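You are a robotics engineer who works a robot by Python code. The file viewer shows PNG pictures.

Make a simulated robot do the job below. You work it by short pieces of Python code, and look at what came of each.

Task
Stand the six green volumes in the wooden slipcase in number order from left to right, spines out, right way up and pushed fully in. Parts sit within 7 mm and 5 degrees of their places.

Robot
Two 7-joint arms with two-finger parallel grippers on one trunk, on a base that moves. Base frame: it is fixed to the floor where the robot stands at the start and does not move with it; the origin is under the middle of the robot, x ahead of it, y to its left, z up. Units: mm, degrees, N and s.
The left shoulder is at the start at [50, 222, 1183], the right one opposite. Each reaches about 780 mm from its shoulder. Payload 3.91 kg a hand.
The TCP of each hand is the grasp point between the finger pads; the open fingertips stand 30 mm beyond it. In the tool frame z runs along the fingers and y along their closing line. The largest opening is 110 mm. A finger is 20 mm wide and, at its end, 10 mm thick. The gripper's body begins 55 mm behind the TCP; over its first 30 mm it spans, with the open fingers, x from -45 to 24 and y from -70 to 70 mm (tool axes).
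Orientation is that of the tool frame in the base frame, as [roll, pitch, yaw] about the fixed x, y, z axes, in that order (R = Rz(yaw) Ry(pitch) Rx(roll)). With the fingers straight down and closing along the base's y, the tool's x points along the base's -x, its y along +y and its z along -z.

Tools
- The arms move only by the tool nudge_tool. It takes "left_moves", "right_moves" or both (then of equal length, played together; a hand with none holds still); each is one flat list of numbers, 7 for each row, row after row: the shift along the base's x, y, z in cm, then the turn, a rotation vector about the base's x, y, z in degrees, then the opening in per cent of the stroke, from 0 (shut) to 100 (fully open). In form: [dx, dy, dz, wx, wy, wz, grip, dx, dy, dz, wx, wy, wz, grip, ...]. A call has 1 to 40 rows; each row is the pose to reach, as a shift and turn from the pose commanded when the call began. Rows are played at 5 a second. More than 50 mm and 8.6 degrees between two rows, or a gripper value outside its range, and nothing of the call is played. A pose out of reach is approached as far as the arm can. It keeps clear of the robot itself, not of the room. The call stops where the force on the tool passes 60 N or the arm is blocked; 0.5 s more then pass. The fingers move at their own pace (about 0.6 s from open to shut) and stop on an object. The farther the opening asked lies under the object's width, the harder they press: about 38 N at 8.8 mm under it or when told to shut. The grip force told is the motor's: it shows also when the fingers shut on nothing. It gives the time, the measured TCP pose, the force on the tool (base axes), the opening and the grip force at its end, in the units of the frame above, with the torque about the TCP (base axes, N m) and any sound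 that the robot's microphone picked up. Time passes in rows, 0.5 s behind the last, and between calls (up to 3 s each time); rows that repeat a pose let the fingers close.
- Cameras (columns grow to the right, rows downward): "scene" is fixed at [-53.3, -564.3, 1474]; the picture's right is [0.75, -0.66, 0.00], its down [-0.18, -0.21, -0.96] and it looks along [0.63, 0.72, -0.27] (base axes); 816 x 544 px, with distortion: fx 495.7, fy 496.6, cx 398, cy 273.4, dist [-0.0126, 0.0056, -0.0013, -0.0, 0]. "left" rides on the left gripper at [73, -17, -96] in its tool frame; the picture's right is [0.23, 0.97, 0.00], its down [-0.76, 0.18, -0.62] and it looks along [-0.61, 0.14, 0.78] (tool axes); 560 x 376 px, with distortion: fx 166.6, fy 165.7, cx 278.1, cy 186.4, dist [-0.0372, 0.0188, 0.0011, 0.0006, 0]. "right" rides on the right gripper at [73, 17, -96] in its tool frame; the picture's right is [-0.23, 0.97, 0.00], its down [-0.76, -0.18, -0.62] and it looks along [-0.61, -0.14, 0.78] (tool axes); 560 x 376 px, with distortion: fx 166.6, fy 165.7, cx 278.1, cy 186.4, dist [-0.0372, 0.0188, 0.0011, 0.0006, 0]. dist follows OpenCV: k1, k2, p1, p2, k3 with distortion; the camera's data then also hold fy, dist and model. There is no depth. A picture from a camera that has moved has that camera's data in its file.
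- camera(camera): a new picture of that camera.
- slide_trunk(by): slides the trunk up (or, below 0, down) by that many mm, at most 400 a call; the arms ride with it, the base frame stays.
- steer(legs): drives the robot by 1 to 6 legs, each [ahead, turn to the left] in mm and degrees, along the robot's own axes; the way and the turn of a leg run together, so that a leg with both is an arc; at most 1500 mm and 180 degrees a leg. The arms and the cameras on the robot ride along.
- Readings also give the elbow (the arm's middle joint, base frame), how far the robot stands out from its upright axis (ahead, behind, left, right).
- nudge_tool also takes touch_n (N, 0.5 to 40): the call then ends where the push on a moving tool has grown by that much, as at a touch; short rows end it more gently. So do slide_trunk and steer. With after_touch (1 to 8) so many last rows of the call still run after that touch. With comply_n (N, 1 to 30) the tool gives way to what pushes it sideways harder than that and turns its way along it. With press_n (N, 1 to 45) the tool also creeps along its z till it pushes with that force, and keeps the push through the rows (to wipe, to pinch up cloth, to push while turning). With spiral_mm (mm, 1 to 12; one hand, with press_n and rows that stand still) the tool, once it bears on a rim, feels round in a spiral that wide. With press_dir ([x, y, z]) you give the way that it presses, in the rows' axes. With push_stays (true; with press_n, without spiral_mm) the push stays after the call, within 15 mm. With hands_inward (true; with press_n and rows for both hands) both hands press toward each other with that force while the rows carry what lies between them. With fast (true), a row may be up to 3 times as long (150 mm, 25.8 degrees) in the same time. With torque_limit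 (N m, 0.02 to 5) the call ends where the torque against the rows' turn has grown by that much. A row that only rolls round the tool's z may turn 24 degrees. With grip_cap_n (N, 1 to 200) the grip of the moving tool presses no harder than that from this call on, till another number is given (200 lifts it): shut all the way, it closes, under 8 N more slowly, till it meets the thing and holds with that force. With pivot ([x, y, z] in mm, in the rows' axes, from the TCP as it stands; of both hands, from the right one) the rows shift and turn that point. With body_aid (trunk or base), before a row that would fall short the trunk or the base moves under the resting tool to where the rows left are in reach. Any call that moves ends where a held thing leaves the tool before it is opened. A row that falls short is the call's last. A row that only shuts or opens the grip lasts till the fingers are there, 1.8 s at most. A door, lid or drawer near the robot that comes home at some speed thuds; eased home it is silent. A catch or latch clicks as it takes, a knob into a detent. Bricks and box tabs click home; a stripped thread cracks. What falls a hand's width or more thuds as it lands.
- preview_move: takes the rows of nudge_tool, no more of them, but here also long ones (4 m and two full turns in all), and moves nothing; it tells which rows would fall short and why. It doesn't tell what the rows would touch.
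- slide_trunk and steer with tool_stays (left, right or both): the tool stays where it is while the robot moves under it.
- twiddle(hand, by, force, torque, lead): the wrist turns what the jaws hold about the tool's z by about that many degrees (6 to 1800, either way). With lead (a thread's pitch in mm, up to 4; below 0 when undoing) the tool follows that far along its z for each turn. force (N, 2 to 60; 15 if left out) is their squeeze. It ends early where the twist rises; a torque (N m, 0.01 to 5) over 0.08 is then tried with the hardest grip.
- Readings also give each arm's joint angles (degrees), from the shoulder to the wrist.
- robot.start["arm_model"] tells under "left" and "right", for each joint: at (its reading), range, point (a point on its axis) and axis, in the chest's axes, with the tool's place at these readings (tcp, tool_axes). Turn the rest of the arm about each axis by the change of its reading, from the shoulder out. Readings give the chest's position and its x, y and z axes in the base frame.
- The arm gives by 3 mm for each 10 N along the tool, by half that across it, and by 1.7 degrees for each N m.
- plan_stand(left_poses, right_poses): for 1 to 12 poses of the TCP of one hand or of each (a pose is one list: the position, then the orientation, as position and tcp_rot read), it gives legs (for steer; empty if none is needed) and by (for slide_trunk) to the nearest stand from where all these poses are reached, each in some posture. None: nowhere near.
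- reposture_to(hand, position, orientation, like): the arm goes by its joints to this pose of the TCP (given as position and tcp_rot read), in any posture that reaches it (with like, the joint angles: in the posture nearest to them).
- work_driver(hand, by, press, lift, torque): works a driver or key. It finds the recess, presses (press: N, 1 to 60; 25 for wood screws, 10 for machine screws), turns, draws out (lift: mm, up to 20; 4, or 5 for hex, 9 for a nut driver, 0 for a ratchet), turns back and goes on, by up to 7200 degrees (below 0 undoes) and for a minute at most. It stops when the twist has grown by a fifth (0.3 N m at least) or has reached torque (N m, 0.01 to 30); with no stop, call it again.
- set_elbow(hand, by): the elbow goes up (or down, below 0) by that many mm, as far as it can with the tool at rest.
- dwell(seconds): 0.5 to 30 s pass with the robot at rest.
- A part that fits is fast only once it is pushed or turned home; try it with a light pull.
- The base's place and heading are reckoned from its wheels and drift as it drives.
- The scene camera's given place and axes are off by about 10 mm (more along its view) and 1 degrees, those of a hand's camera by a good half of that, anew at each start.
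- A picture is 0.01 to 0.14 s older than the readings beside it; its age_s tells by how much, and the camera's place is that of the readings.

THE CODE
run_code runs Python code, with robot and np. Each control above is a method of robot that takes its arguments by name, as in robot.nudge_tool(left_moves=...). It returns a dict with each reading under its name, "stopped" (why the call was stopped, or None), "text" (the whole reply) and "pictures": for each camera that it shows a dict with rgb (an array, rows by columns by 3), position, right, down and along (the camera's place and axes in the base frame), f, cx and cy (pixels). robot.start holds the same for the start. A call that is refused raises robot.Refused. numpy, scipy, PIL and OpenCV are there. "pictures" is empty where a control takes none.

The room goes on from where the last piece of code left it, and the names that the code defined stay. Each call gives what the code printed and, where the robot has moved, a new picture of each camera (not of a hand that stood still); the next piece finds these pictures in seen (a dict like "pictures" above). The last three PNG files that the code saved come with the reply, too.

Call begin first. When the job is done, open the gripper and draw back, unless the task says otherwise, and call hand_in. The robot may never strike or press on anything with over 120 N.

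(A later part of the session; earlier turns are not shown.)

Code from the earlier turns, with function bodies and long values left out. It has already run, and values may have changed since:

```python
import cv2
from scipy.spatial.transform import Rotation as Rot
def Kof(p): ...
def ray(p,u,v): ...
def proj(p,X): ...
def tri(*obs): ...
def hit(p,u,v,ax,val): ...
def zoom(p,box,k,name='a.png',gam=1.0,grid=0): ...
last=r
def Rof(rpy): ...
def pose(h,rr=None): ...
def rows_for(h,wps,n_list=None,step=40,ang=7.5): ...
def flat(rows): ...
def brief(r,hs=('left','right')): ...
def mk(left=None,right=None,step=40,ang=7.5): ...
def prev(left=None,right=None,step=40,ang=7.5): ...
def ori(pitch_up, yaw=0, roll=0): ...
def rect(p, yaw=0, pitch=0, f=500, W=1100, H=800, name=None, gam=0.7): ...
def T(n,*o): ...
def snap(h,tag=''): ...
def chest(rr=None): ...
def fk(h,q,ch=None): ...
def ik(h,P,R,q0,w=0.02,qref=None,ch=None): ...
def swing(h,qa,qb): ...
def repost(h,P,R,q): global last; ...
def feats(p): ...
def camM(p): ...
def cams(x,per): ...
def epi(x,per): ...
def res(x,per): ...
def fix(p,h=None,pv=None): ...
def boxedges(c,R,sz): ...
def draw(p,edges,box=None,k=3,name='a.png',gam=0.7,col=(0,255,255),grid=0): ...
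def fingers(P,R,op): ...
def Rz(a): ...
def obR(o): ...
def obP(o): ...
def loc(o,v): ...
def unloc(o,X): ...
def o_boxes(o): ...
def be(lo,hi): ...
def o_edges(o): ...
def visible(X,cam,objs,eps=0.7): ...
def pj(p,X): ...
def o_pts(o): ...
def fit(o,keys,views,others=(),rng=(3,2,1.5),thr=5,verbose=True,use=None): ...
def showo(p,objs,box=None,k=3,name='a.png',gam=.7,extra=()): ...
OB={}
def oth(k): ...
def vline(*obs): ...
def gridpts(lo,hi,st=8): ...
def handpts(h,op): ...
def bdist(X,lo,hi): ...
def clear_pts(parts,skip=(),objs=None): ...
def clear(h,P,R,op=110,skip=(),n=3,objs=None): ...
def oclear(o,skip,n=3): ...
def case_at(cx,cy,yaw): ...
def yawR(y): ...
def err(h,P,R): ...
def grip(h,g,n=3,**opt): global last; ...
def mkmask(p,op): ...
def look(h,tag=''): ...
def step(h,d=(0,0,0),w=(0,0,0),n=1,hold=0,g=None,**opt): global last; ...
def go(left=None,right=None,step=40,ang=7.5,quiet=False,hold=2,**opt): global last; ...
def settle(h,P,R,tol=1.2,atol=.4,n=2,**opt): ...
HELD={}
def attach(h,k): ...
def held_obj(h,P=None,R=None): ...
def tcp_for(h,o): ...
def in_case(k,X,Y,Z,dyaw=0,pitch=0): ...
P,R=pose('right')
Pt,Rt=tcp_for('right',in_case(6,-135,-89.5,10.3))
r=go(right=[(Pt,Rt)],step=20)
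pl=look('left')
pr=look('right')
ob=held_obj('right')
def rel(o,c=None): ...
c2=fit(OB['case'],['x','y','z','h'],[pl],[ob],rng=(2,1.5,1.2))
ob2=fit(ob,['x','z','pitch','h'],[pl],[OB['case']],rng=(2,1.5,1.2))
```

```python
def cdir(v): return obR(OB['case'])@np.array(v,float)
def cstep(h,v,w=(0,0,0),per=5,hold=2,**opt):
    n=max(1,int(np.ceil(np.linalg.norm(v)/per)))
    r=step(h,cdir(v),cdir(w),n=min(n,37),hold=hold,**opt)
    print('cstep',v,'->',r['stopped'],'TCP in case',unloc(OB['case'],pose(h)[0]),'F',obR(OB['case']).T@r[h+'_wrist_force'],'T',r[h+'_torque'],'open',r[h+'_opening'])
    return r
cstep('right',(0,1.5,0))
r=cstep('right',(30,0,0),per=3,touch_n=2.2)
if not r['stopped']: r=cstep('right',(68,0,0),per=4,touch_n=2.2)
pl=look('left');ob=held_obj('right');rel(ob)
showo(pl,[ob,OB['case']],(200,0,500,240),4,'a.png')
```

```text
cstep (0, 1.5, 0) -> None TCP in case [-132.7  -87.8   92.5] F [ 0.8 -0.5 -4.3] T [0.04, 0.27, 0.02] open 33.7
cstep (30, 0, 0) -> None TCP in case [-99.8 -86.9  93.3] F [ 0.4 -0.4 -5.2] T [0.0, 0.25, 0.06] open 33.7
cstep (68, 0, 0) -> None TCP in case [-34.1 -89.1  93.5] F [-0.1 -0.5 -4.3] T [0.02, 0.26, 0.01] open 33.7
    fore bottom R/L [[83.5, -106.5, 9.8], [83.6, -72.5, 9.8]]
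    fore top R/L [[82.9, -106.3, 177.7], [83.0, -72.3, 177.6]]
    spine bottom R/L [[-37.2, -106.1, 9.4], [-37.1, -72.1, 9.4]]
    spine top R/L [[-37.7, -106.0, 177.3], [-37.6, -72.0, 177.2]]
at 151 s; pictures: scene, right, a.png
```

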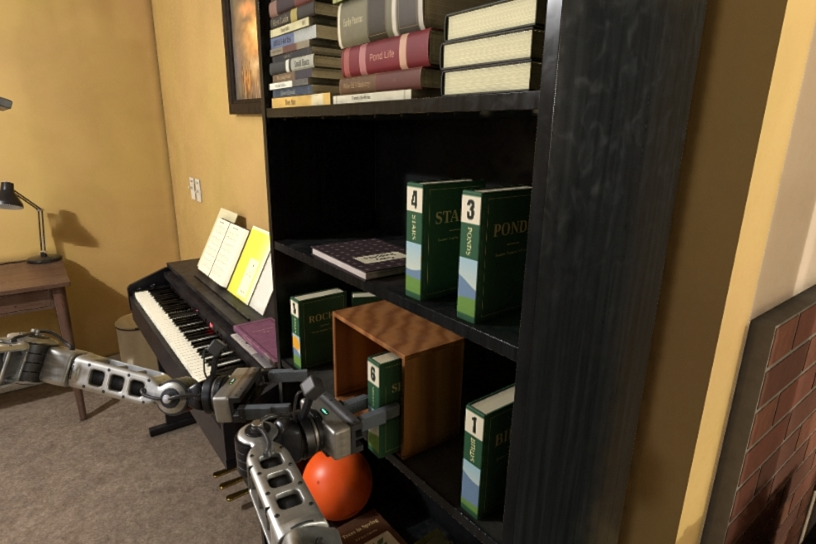

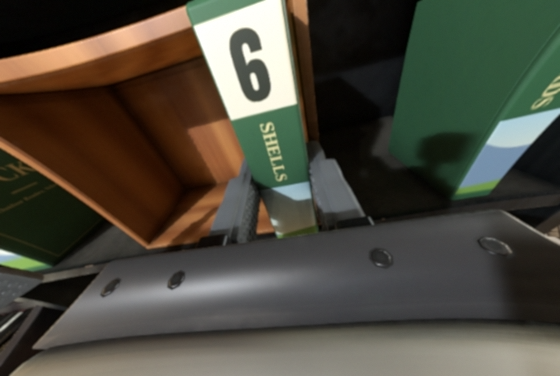

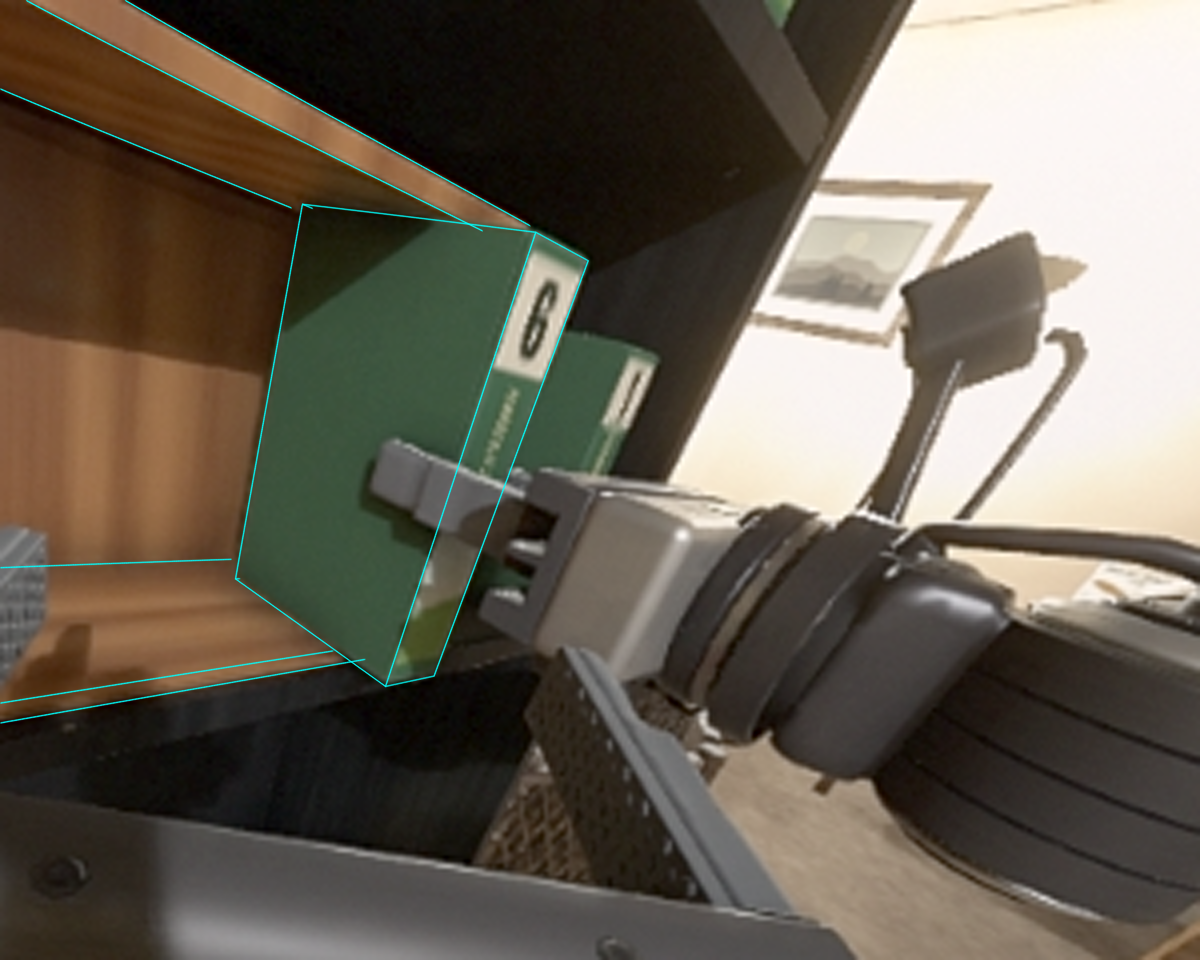

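```python
for i in range(4):
    r=cstep('right',(0,-1,0),hold=4)
    if (obR(OB['case']).T@r['right_wrist_force'])[1]>1.0: break
for i in range(5):
    r=cstep('right',(0,0,-1),hold=4)
    if r['right_wrist_force'][2]>-2: break
```

```text
cstep (0, -1, 0) -> None TCP in case [-34.  -90.2  95.3] F [ 0.3 -0.4 -5. ] T [0.06, 0.32, 0.0] open 33.7
cstep (0, -1, 0) -> None TCP in case [-33.7 -89.4  95.3] F [ 0.1 -0.1 -4.6] T [0.02, 0.26, -0.01] open 33.7
cstep (0, -1, 0) -> None TCP in case [-35.4 -90.1  94.2] F [ 0.2  0.4 -3.9] T [0.02, 0.28, 0.0] open 33.7
cstep (0, -1, 0) -> None TCP in case [-34.  -91.8  94.4] F [ 0.4 -0.5 -4.7] T [0.01, 0.29, -0.02] open 33.7
cstep (0, 0, -1) -> None TCP in case [-34.5 -90.4  93.7] F [ 1.1  0.4 -4.9] T [0.08, 0.24, 0.01] open 33.7
cstep (0, 0, -1) -> None TCP in case [-35.  -90.3  90.9] F [ 0.   0.8 -5.1] T [0.04, 0.28, 0.01] open 33.7
cstep (0, 0, -1) -> None TCP in case [-34.6 -91.8  91.2] F [ 0.5  0.3 -4.6] T [0.07, 0.26, -0.02] open 33.7
cstep (0, 0, -1) -> None TCP in case [-34.5 -92.7  90.5] F [-0.9  0.5 -4.8] T [0.06, 0.27, -0.03] open 33.7
cstep (0, 0, -1) -> None TCP in case [-34.8 -92.5  90. ] F [-0.1 -0.4 -1.9] T [0.02, 0.11, -0.03] open 33.7
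at 162 s; pictures: scene, right
```

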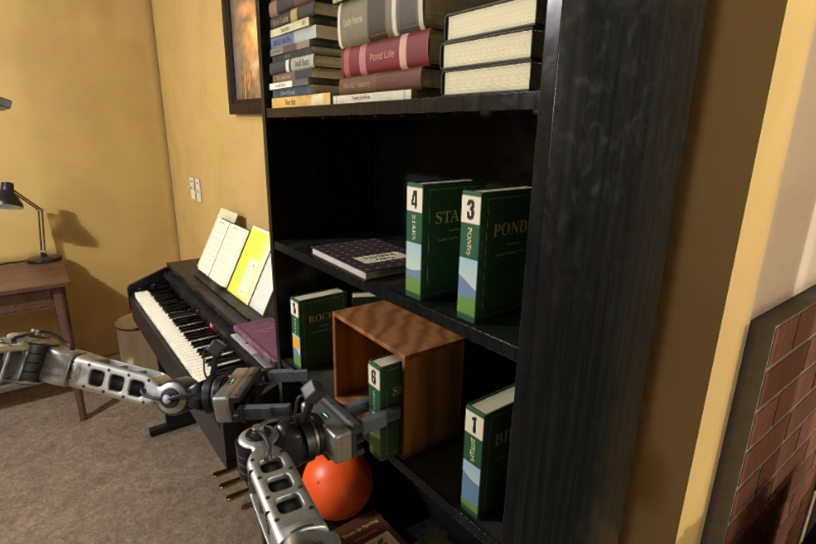

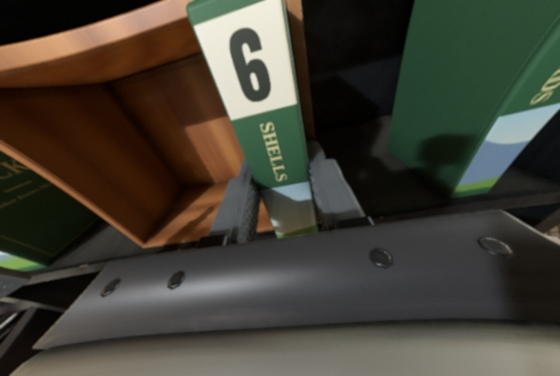

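```python
OB[6]=held_obj('right');OB[6].update(roll=0,pitch=0,z=961.2);HELD.pop('right')
r=grip('right',42,3)
cstep('right',(-42,0,0),per=10)
cstep('right',(0,0,-15),per=10,g=0,hold=4)
pl=look('left');showo(pl,[OB[6],OB['case']],(200,0,500,240),4,'a.png')
print(unloc(OB['case'],obP(OB[6])))
for d in (14,10,8,4):
    r=cstep('right',(d,0,0),per=3,hold=3,touch_n=5)
    if r['stopped']: break
```

```text
t 163.1 stopped: None
  right [381.4, -39.6, 1043.6] [-50.8, -89.8, -135.0] F [-0.4, -0.6, -0.1] T [0.0, 0.01, 0.03] open 45.8 0.0 
    q [64.4, 17.9, -84.9, 96.2, -24.6, -82.7, -89.5] elb [110.2, -297.1, 1052.4]
  > right joints allow a turn about the tool's z of: [220.0, -140.0]
cstep (-42, 0, 0) -> None TCP in case [-75.6 -93.3  89.5] F [0.1 0.  0.9] T [-0.02, 0.02, 0.01] open 45.8
cstep (0, 0, -15) -> None TCP in case [-75.8 -92.3  74.2] F [-0.3  0.2 -0.4] T [-0.03, 0.0, -0.02] open 0.0
[-37.4 -92.5   8. ]
cstep (14, 0, 0) -> None TCP in case [-62.6 -92.1  73.7] F [-3.6 -0.9  1.6] T [-0.02, -0.01, -0.03] open 0.0
cstep (10, 0, 0) -> None TCP in case [-51.4 -93.2  74.1] F [-1.1  0.4  1.2] T [0.0, 0.0, -0.02] open 0.0
cstep (8, 0, 0) -> None TCP in case [-43.5 -91.3  74.4] F [-1.9  0.4  0.2] T [-0.01, 0.02, 0.02] open 0.0
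cstep (4, 0, 0) -> None TCP in case [-39.  -93.   74.7] F [-1.8 -0.4  0.4] T [0.03, 0.03, -0.01] open 0.0
at 172 s; pictures: scene, right, a.png
```

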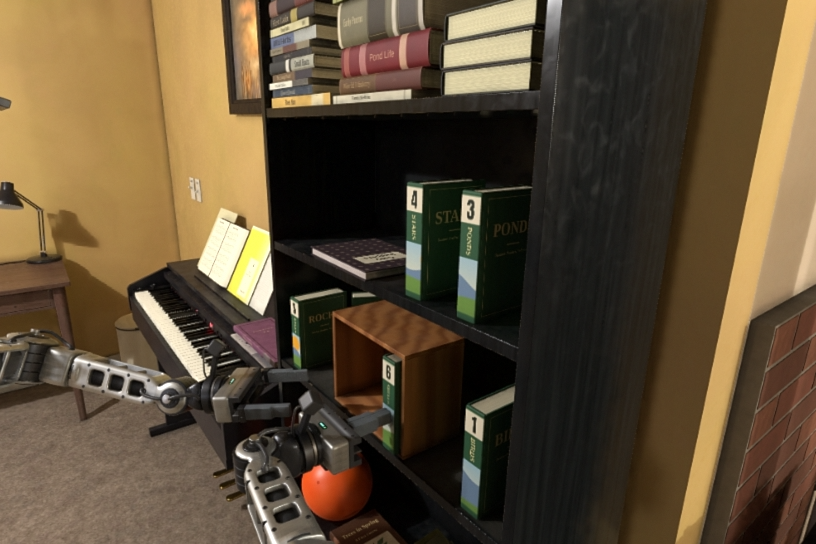

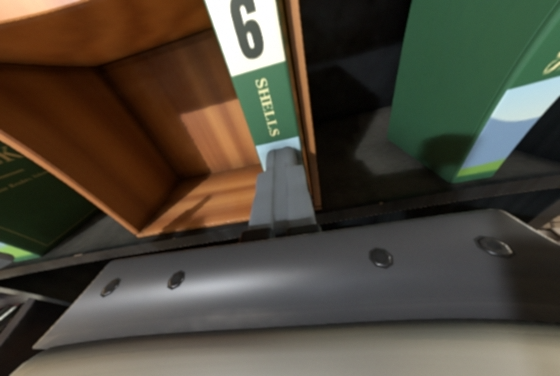

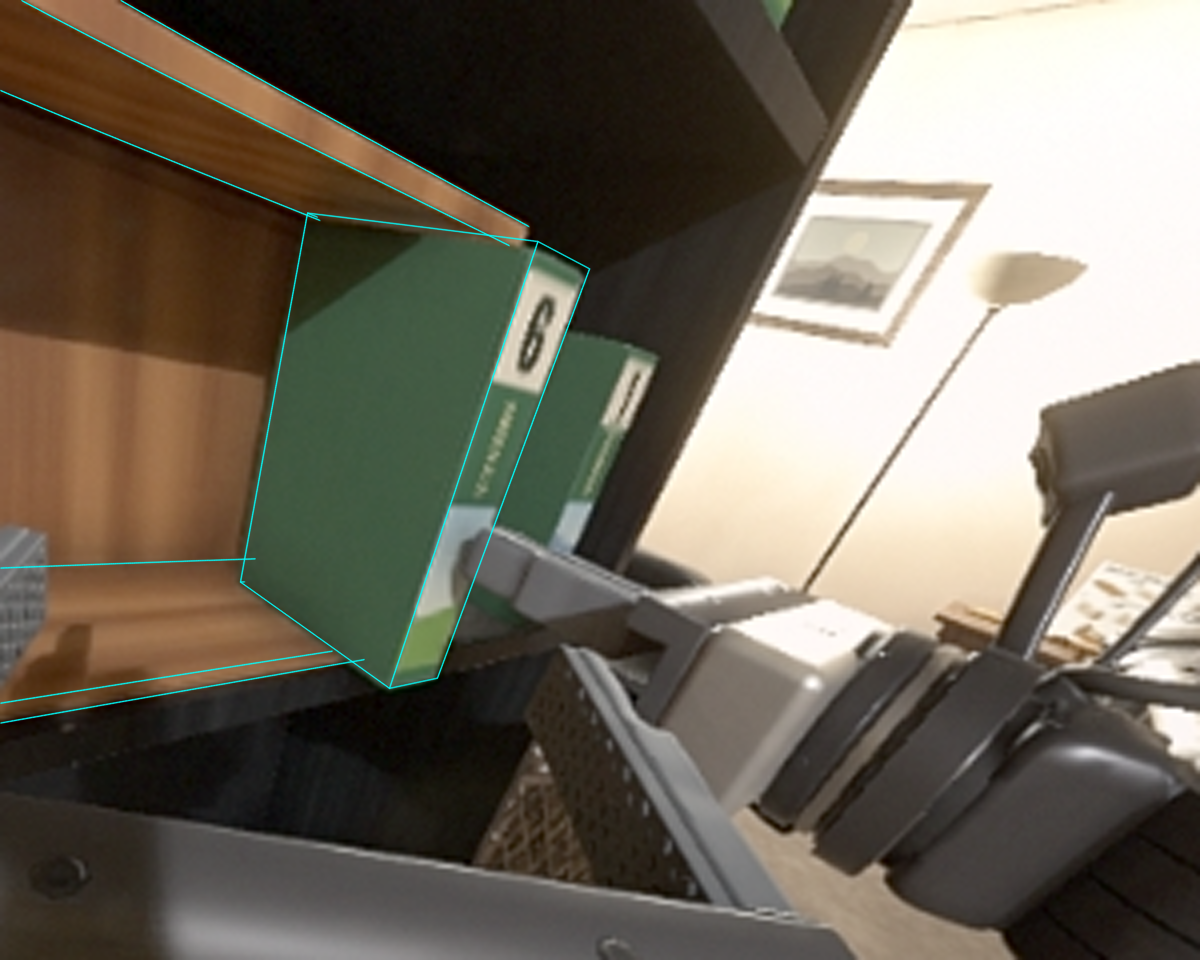

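```python
def shift(a,b,box):
    x0,y0,x1,y1=box
    A=cv2.cvtColor(a['rgb'],cv2.COLOR_RGB2GRAY).astype(np.float32);B=cv2.cvtColor(b['rgb'],cv2.COLOR_RGB2GRAY).astype(np.float32)
    m=np.zeros(A.shape,np.uint8);m[y0:y1,x0:x1]=255
    try:
        _,M=cv2.findTransformECC(A,B,np.eye(2,3,dtype=np.float32),cv2.MOTION_TRANSLATION,(3,50,1e-5),m,3);return M[:,2].round(2)
    except Exception as e: return None
pl0=look('left')
for i in range(5):
    r=cstep('right',(1.5,0,0),hold=4)
    pl=look('left');sh=shift(pl0,pl,(290,30,335,58));print('   case shift px',sh.tolist())
    if r['right_wrist_force'][0]<-3.5 or np.linalg.norm(sh)>.35: break
```

```text
cstep (1.5, 0, 0) -> None TCP in case [-39.1 -91.3  74.8] F [-1.6 -0.1  0.1] T [-0.03, 0.04, -0.02] open 0.0
   case shift px [-0.12999999523162842, -0.05999999865889549]
cstep (1.5, 0, 0) -> None TCP in case [-38.3 -91.3  73.8] F [-2.5 -0.2 -0.4] T [0.0, 0.04, 0.01] open 0.0
   case shift px [0.03999999910593033, 0.029999999329447746]
cstep (1.5, 0, 0) -> None TCP in case [-35.4 -93.1  75. ] F [-1.7  0.9  0.3] T [-0.06, -0.02, 0.01] open 0.0
   case shift px [-0.029999999329447746, -0.0]
cstep (1.5, 0, 0) -> None TCP in case [-33.5 -92.4  73.8] F [-1.6  0.2  0.1] T [0.0, 0.05, -0.02] open 0.0
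   case shift px [-0.05000000074505806, -0.019999999552965164]
cstep (1.5, 0, 0) -> None TCP in case [-33.2 -92.2  73.8] F [-3.3 -1.   0. ] T [0.0, 0.02, -0.03] open 0.0
   case shift px [-0.3199999928474426, -0.05999999865889549]
at 177 s; pictures: scene, right
```

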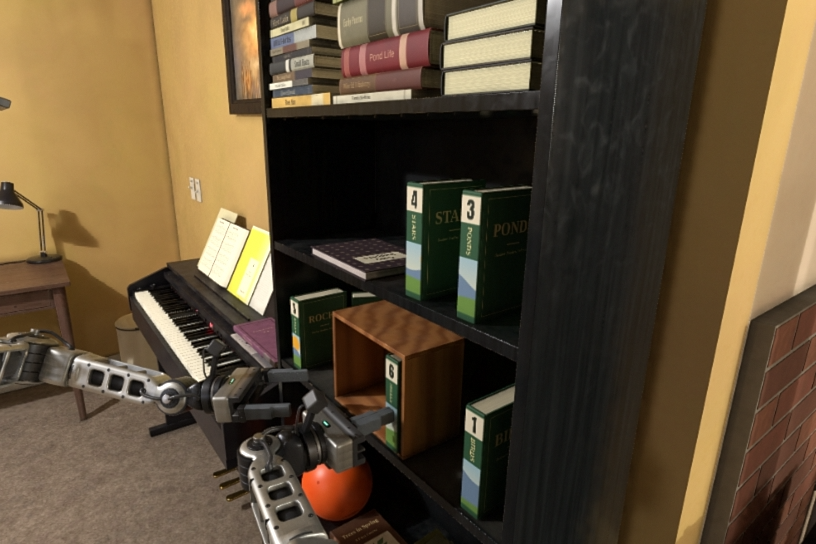

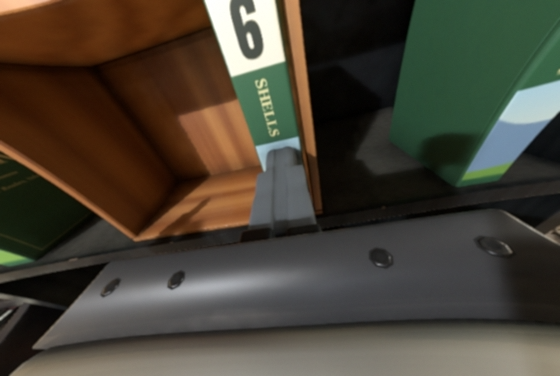

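```python
OB[6]=in_case(6,-3.5,-92.3,8);OB[6]['h']=167
cstep('right',(-50,0,0),per=15)
r=go(right=[([305,-130,1030],ori(5,35,180),100)],quiet=True)
b=OB[5];Rb=yawR(b['yaw']);pre=loc(b,[-55,0,84])
print(clear('left',pre,Rb,60),clear('left',loc(b,[3,0,84]),Rb,60,skip=(5,)))
r=go(left=[([310,260,1035],yawR(-15),55),(pre,Rb,55)])
pl=look('left');pr=look('right')
b=fit(OB[5],['x','y'],[pl],oth(5),rng=(2,1.5))
showo(pl,list(OB.values()),(100,0,460,260),3,'a.png')
```

```text
cstep (-50, 0, 0) -> None TCP in case [-81.6 -94.1  73.1] F [ 0.5 -1.   0.2] T [0.01, -0.02, 0.02] open 0.0
[(27.6, 'tipB', 5), (27.6, 'tipA', 5), (34.5, 'tipB', 'lwall')] [(21.3, 'fingB', 'lwall'), (31.3, 'tipB', 'lwall'), (41.5, 'body', 'lwall')]
t 182.6 stopped: None
  left [396.8, 333.4, 1034.0] [-132.3, -89.6, -52.7] F [0.2, -0.3, -0.3] T [0.0, 0.02, -0.02] open 60.8 0.1 
    q [54.3, 67.3, -72.3, 100.5, -38.1, -30.6, -64.8] elb [-35.2, 488.2, 1103.9]
  > left joints allow a turn about the tool's z of: [120.0, -360.0]
{'x': 453.9, 'y': 327.9, 'z': 953.1, 'yaw': -4.9, 'd': 121.6, 'w': 36.7, 'h': 167.0} n 54 med 0.36
at 183 s; pictures: scene, right, left, a.png
```

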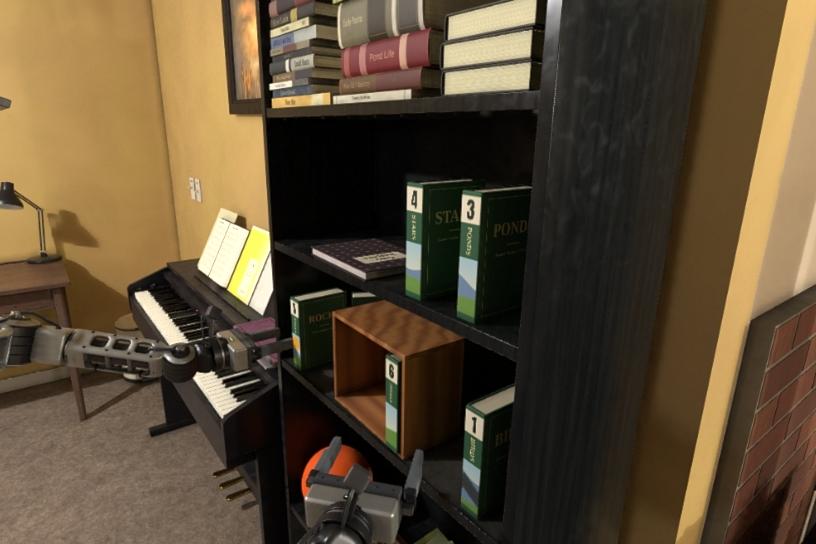

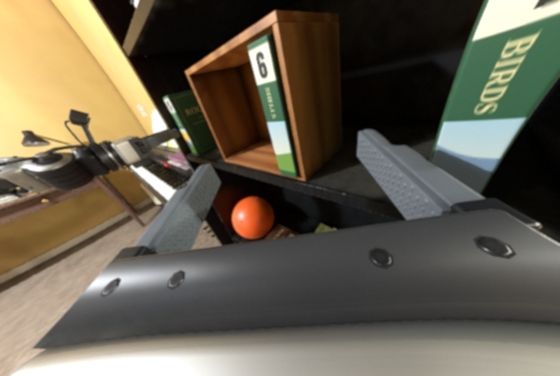

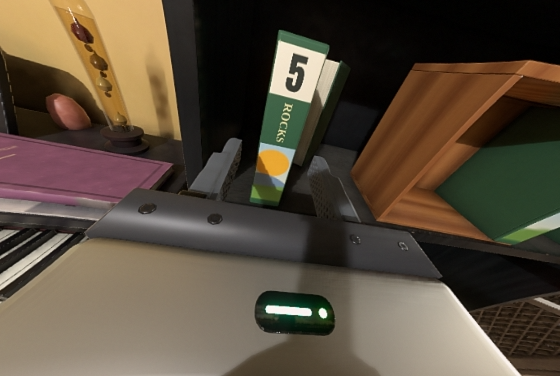

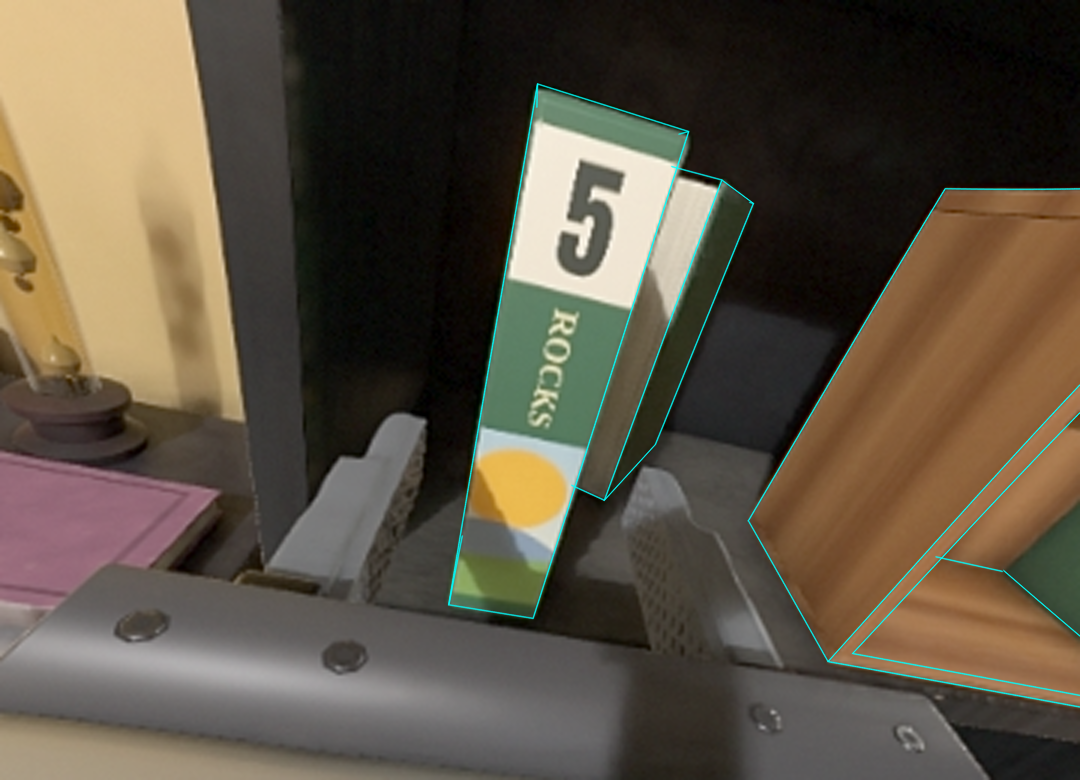

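```python
def pick(h,k,X=3,Z=84,g0=52):
    b=OB[k];Pg=loc(b,[X,0,Z]);Rb=yawR(b['yaw'])
    r=go(**{h:[(Pg,Rb,g0)]},step=12,touch_n=4,quiet=True)
    if r['stopped']: return False
    settle(h,Pg,Rb)
    step(h,g=38,hold=1);r=grip(h,0,4)
    attach(h,k)
    r=step(h,(0,0,10),n=3,hold=4);brief(r,[h]);return True
OB[5]['z']=953.3
if pick('left',5):
    P,R=pose('left')
    r=go(left=[(P+R.apply([0,0,-140]),R)],step=20,touch_n=4)
```

```text
settle left [ 0.8 -1.7 -0.9] [0.2 0.3 0.2] F [-0.9, -0.4, 0.4] T [-0.01, 0.01, 0.01]
t 188.8 stopped: None
  left [451.8, 328.9, 1037.7] [24.7, -89.9, 150.3] F [-0.9, 0.6, 0.5] T [0.02, -0.21, 0.08] open 38.0 38.1 
    q [58.4, 58.0, -71.4, 87.1, -37.5, -24.9, -66.4] elb [6.6, 460.7, 1088.4]
  > left joints allow a turn about the tool's z of: [150.0, -360.0]
in hand [-84.4   0.   -2.6] [[-0.002, 0.001, 1.0], [-0.002, -1.0, 0.001], [1.0, -0.002, 0.002]]
t 191.1 stopped: None
  left [453.5, 330.4, 1047.9] [54.9, -89.6, 120.0] F [-0.7, -0.2, -5.4] T [0.02, 0.28, 0.0] open 38.0 38.0 
    q [60.1, 58.7, -72.3, 88.3, -34.4, -25.0, -68.4] elb [2.4, 464.6, 1096.5]
  > left joints allow a turn about the tool's z of: [140.0, -360.0]
t 197.2 stopped: None
  left [310.5, 342.6, 1050.1] [69.1, -89.6, 105.8] F [0.2, -0.2, -5.5] T [0.04, 0.3, -0.01] open 38.0 38.1 
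    q [46.9, 83.1, -70.8, 119.5, -41.6, -37.5, -59.0] elb [-102.5, 513.0, 1142.5]
  > left joints allow a turn about the tool's z of: [110.0, -360.0]
at 197 s; pictures: scene, left
```

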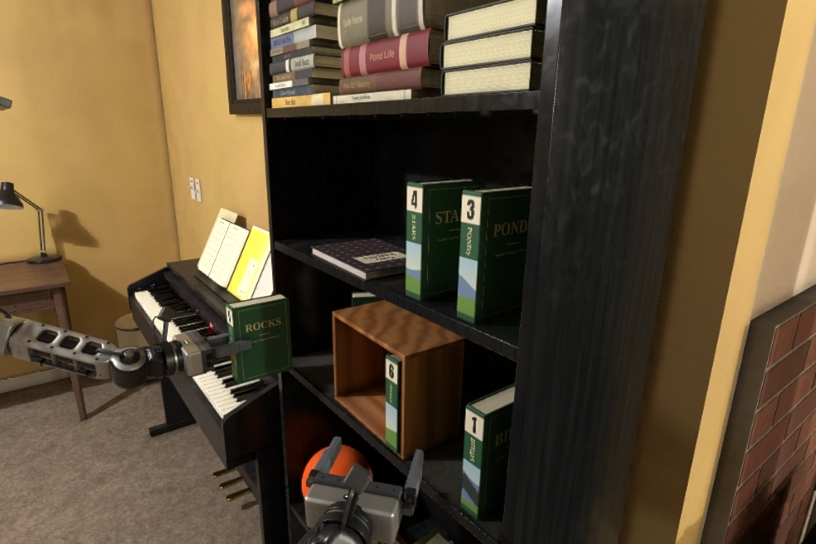

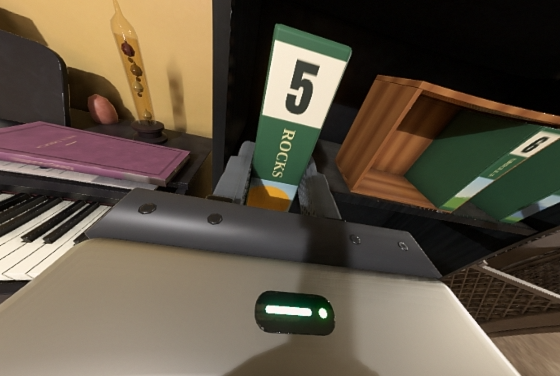

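```python
from scipy.spatial import cKDTree
OB[5]['w']=38.2
def handcloud(h,P=None,R=None,op=None,held=True):
    if P is None: P,R=pose(h)
    op=last[h+'_opening'] if op is None else op
    X=[R.apply(v)+P for v in handpts(h,op).values()]
    if held and h in HELD:
        o=held_obj(h,P,R);X.append(loc(o,gridpts((0,-o['w']/2,0),(o['d'],o['w']/2,o['h']))))
    return np.vstack(X)
def hh(L=(None,None),R_=(None,None),opl=None,opr=None,held=True):
    return round(float(cKDTree(handcloud('left',*L,opl,held)).query(handcloud('right',*R_,opr,held))[0].min()),1)
Pt,Rt=tcp_for('left',in_case(5,-140,-53.3,10.5))
obsR=(np.array([305,-150,1030.]),ori(5,45,180))
print(Pt,hh((Pt,Rt),obsR),clear('right',*obsR))
r=go(left=[([295,250,1049],Rt),(Pt,Rt)],right=[obsR,obsR],step=25)
settle('left',Pt,Rt)
pl=look('left');pr=look('right')
ob=held_obj('left');rel(ob)
objs=[ob,OB['case'],OB[6]]
showo(pr,objs,(60,0,360,240),4,'a.png');showo(pl,objs,(100,0,460,260),3,'b.png')
```

```text
[ 282.7    9.7 1048.1] 51.9 [(44.0, 'tipA', 1), (47.9, 'fingA', 1), (75.0, 'tipA', 'shelf')]
t 201.0 stopped: None
  left [283.0, 11.2, 1046.3] [-106.7, -89.8, -79.6] F [-0.2, 0.4, -5.8] T [0.02, 0.3, -0.01] open 38.0 38.5 
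    q [54.2, 23.1, -82.4, 118.6, -31.6, -84.7, -98.8] elb [83.0, 319.8, 1014.8]
  right [304.6, -152.7, 1029.4] [2.9, -84.9, -138.0] F [0.0, -1.3, -0.1] T [0.0, 0.0, 0.0] open 109.8 0.0 
    q [60.3, 63.6, -86.5, 110.7, -98.8, -22.3, -12.1] elb [-20.2, -482.5, 1102.5]
  > left joints allow a turn about the tool's z of: [150.0, -180.0]
  > right joints allow a turn about the tool's z of: [180.0, -210.0]
  settle left [ 0.2 -0.2 -0.3] [-0.2 -0.2 -0.1] F [0.2, -0.1, -5.9] T [0.02, 0.29, -0.01]
    fore bottom R/L [[-18.9, -71.7, 10.3], [-19.0, -33.5, 10.5]]
    fore top R/L [[-18.3, -72.3, 177.3], [-18.4, -34.1, 177.5]]
    spine bottom R/L [[-140.5, -71.9, 10.8], [-140.5, -33.7, 10.9]]
    spine top R/L [[-139.9, -72.5, 177.7], [-140.0, -34.3, 177.9]]
at 202 s; pictures: scene, right, left, a.png, b.png
```

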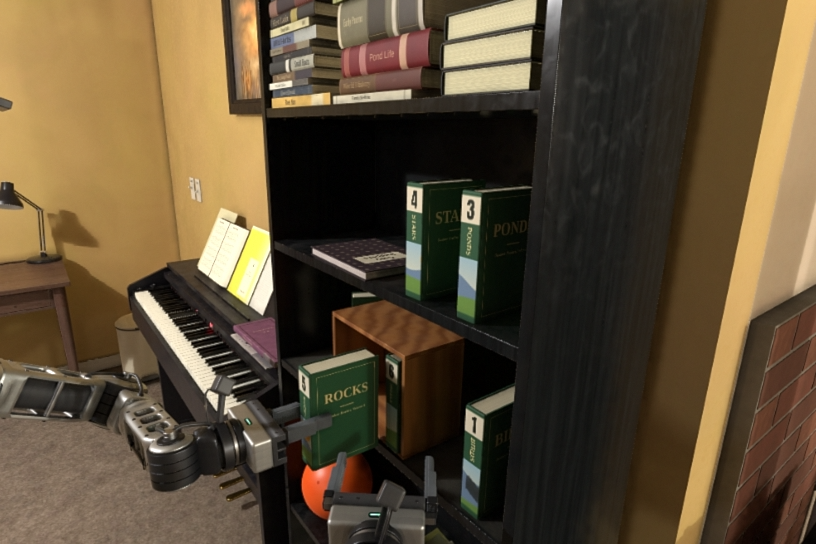

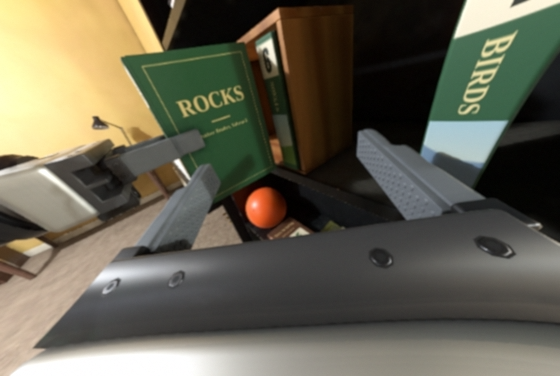

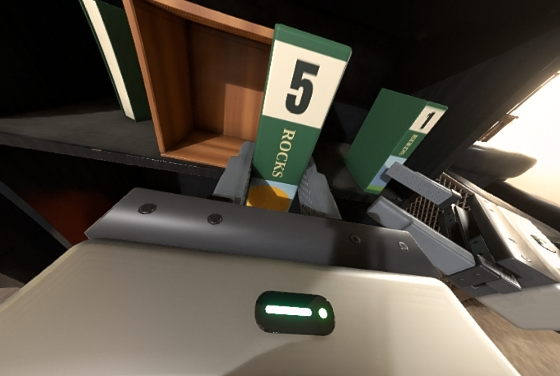

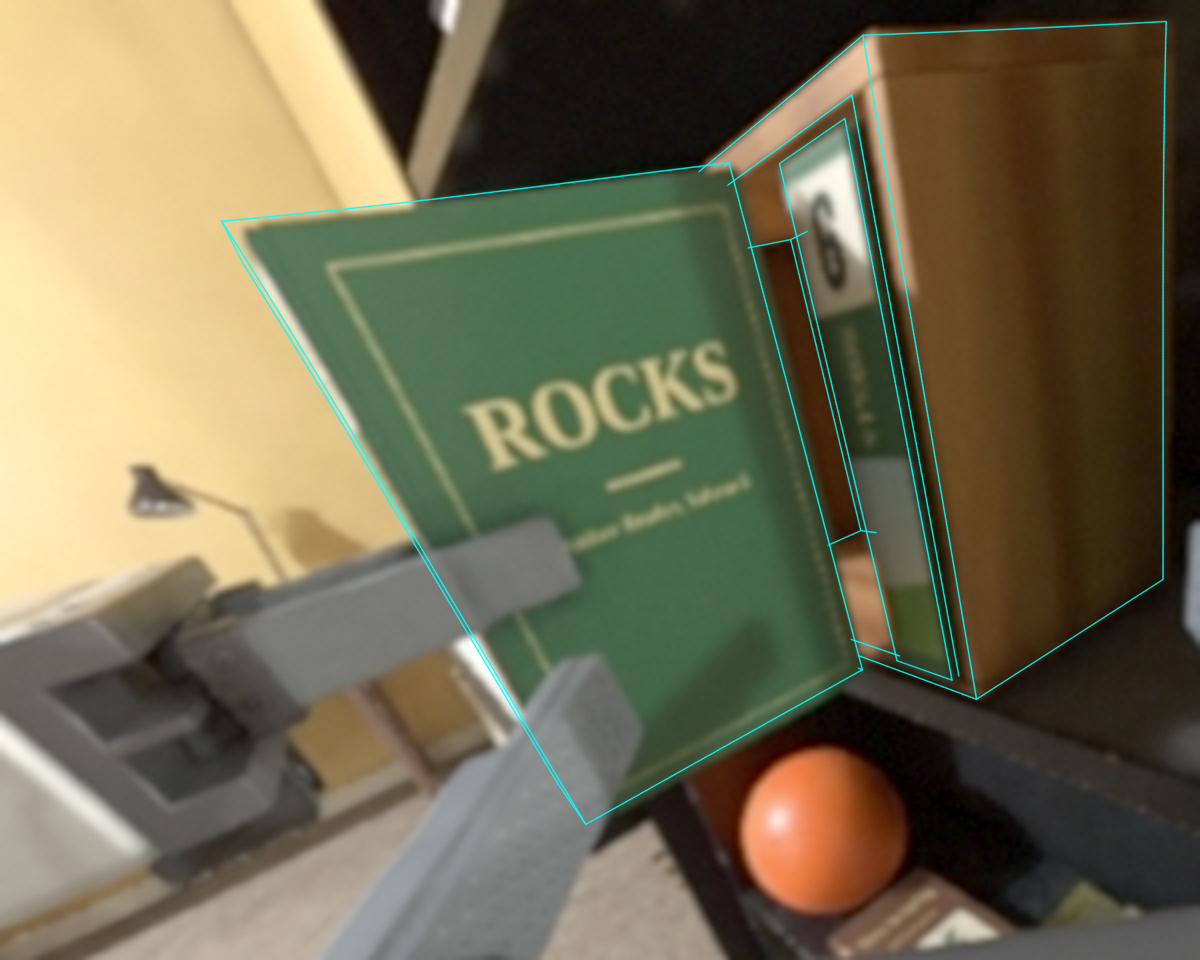

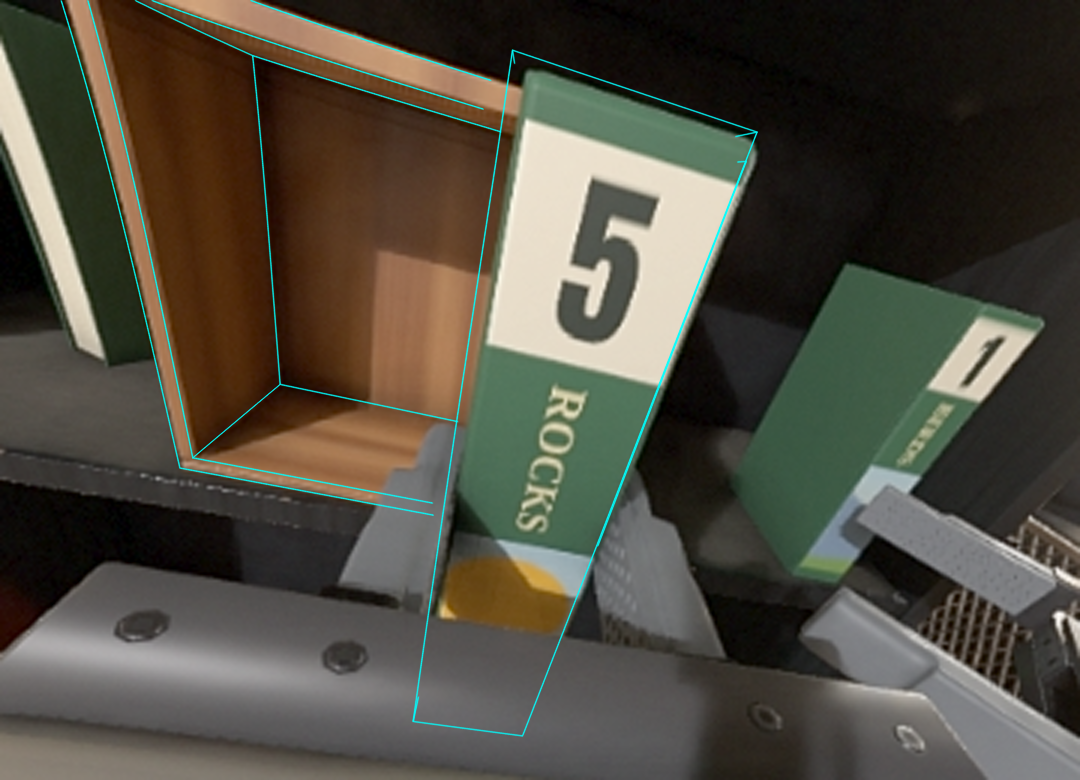

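```python
c2=fit(OB['case'],['x','y','yaw'],[pl,pr],[ob,OB[6]],rng=(2,1.5,1.2))
c3=fit(c2,['x','z'],[pr],[ob,OB[6]],rng=(2,1.5,1.2))
ob2=fit(ob,['x','z','pitch','h','d'],[pr],[OB['case']],rng=(2.5,1.5,1.2))
rel(ob2,c3)
ob3=fit(ob,['x','y','z','pitch'],[pr,pl],[OB['case']],rng=(6,4,2.5,1.5,1.2))
rel(ob3,c2)
showo(pr,[ob3,c2,OB[6]],(60,0,360,240),4,'a.png');showo(pl,[ob3,c2,OB[6]],(100,0,460,260),3,'b.png')
```

```text
{'x': 423.7, 'y': 46.9, 'z': 953.2, 'yaw': -7.3, 'd': 123.5, 'w': 235, 'h': 187.3, 't': 8, 'pitch': 0, 'roll': 0} n 158 med 0.21
{'x': 423.9, 'y': 46.9, 'z': 953.2, 'yaw': -7.3, 'd': 123.5, 'w': 235, 'h': 187.3, 't': 8, 'pitch': 0, 'roll': 0} n 76 med 0.16
{'x': 281.9, 'y': 10.4, 'z': 960.6, 'yaw': -6.1, 'd': 121.4, 'w': 38.2, 'h': 170.2, 'roll': 0.2, 'pitch': 0.3} n 73 med 0.13
    fore bottom R/L [[-14.5, -70.7, 6.5], [-15.3, -32.5, 6.7]]
    fore top R/L [[-13.5, -71.3, 176.7], [-14.3, -33.1, 176.8]]
    spine bottom R/L [[-135.8, -73.3, 7.3], [-136.6, -35.1, 7.4]]
    spine top R/L [[-134.8, -73.9, 177.4], [-135.6, -35.7, 177.6]]
{'x': 279.4, 'y': 8.5, 'z': 963.3, 'yaw': -6.1, 'd': 121.6, 'w': 38.2, 'h': 167.0, 'roll': 0.2, 'pitch': 1.1} n 90 med 0.15
    fore bottom R/L [[-16.3, -73.0, 7.6], [-17.1, -34.8, 7.8]]
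    fore top R/L [[-13.0, -73.5, 174.6], [-13.9, -35.3, 174.7]]
    spine bottom R/L [[-137.9, -75.5, 10.0], [-138.7, -37.4, 10.2]]
    spine top R/L [[-134.6, -76.1, 177.0], [-135.4, -37.9, 177.1]]
at 202 s; pictures: a.png, b.png
```

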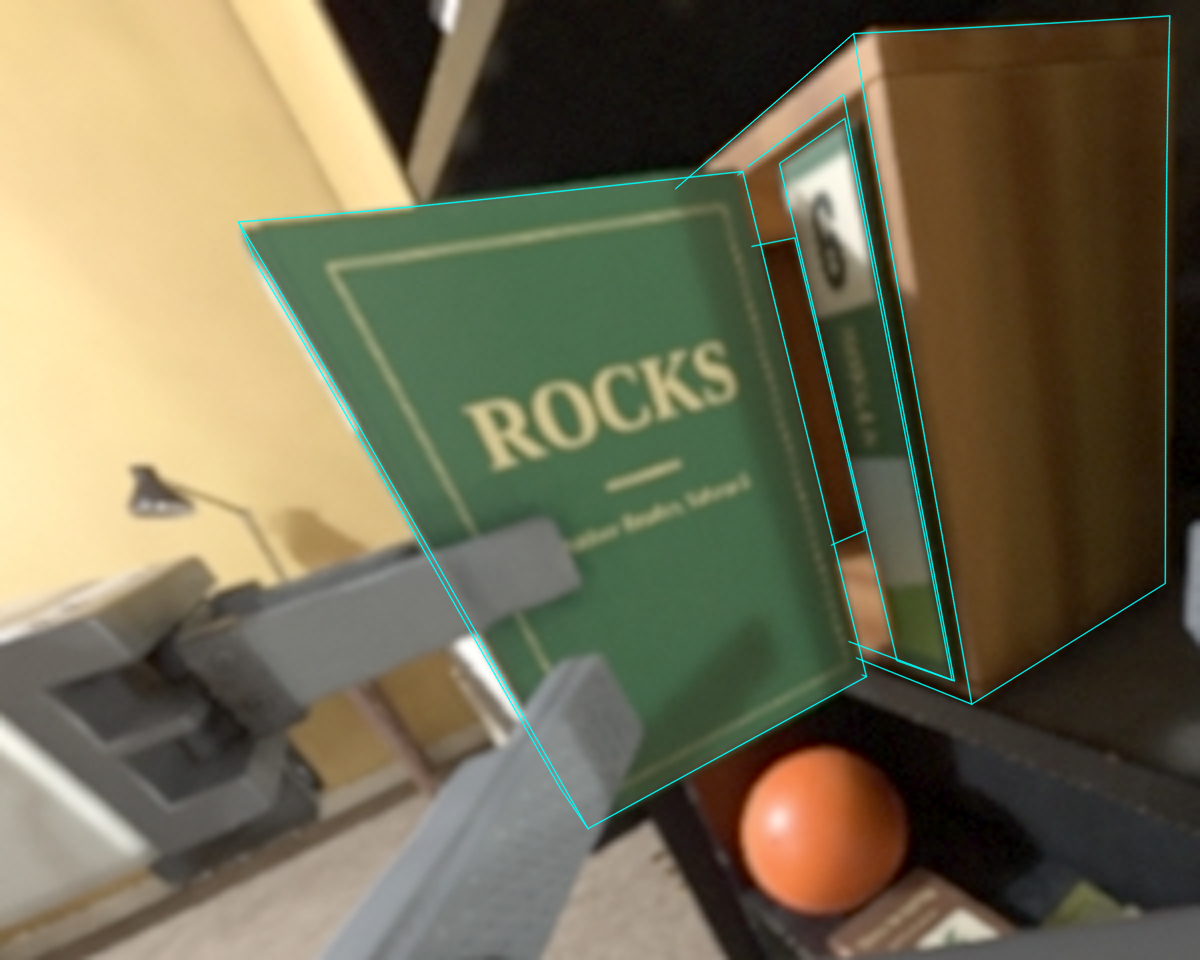

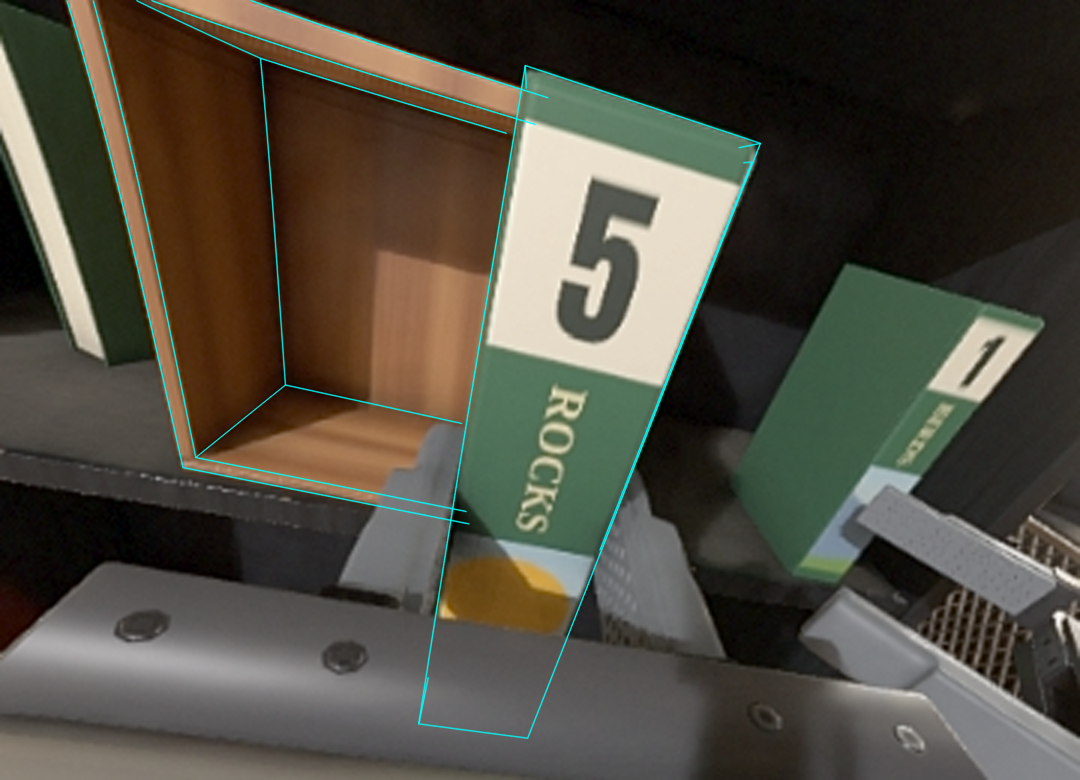

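```python
def update_held(h,o):
    P,R=pose(h);H=HELD[h];H['t']=R.inv().apply(obP(o)-P);H['R']=R.inv()*Rot.from_matrix(obR(o))
ob3.update(y=ob['y'],x=280.5)
update_held('left',ob3)
cstep('left',(0,0,.5),w=(0,-1.0,0))
r=cstep('left',(14,0,0),per=3,touch_n=2.5)
pr=look('right');ob=held_obj('left');rel(ob)
showo(pr,[ob,OB['case'],OB[6]],(180,0,360,220),5,'a.png')
zoom(pr,(180,0,360,220),5,'b.png',.6)
```

```text
cstep (0, 0, 0.5) -> None TCP in case [-136.9  -52.8   94.1] F [ 0.1  0.6 -5.1] T [0.01, 0.3, 0.0] open 38.0
cstep (14, 0, 0) -> None TCP in case [-122.1  -55.5   96.6] F [ 0.7 -0.  -5. ] T [0.09, 0.3, 0.02] open 38.0
    fore bottom R/L [[-1.0, -75.1, 11.4], [-0.9, -36.9, 11.3]]
    fore top R/L [[-0.9, -74.6, 178.4], [-0.8, -36.4, 178.3]]
    spine bottom R/L [[-122.5, -74.9, 11.5], [-122.5, -36.7, 11.4]]
    spine top R/L [[-122.4, -74.4, 178.5], [-122.4, -36.2, 178.4]]
at 204 s; pictures: scene, left, a.png, b.png
```

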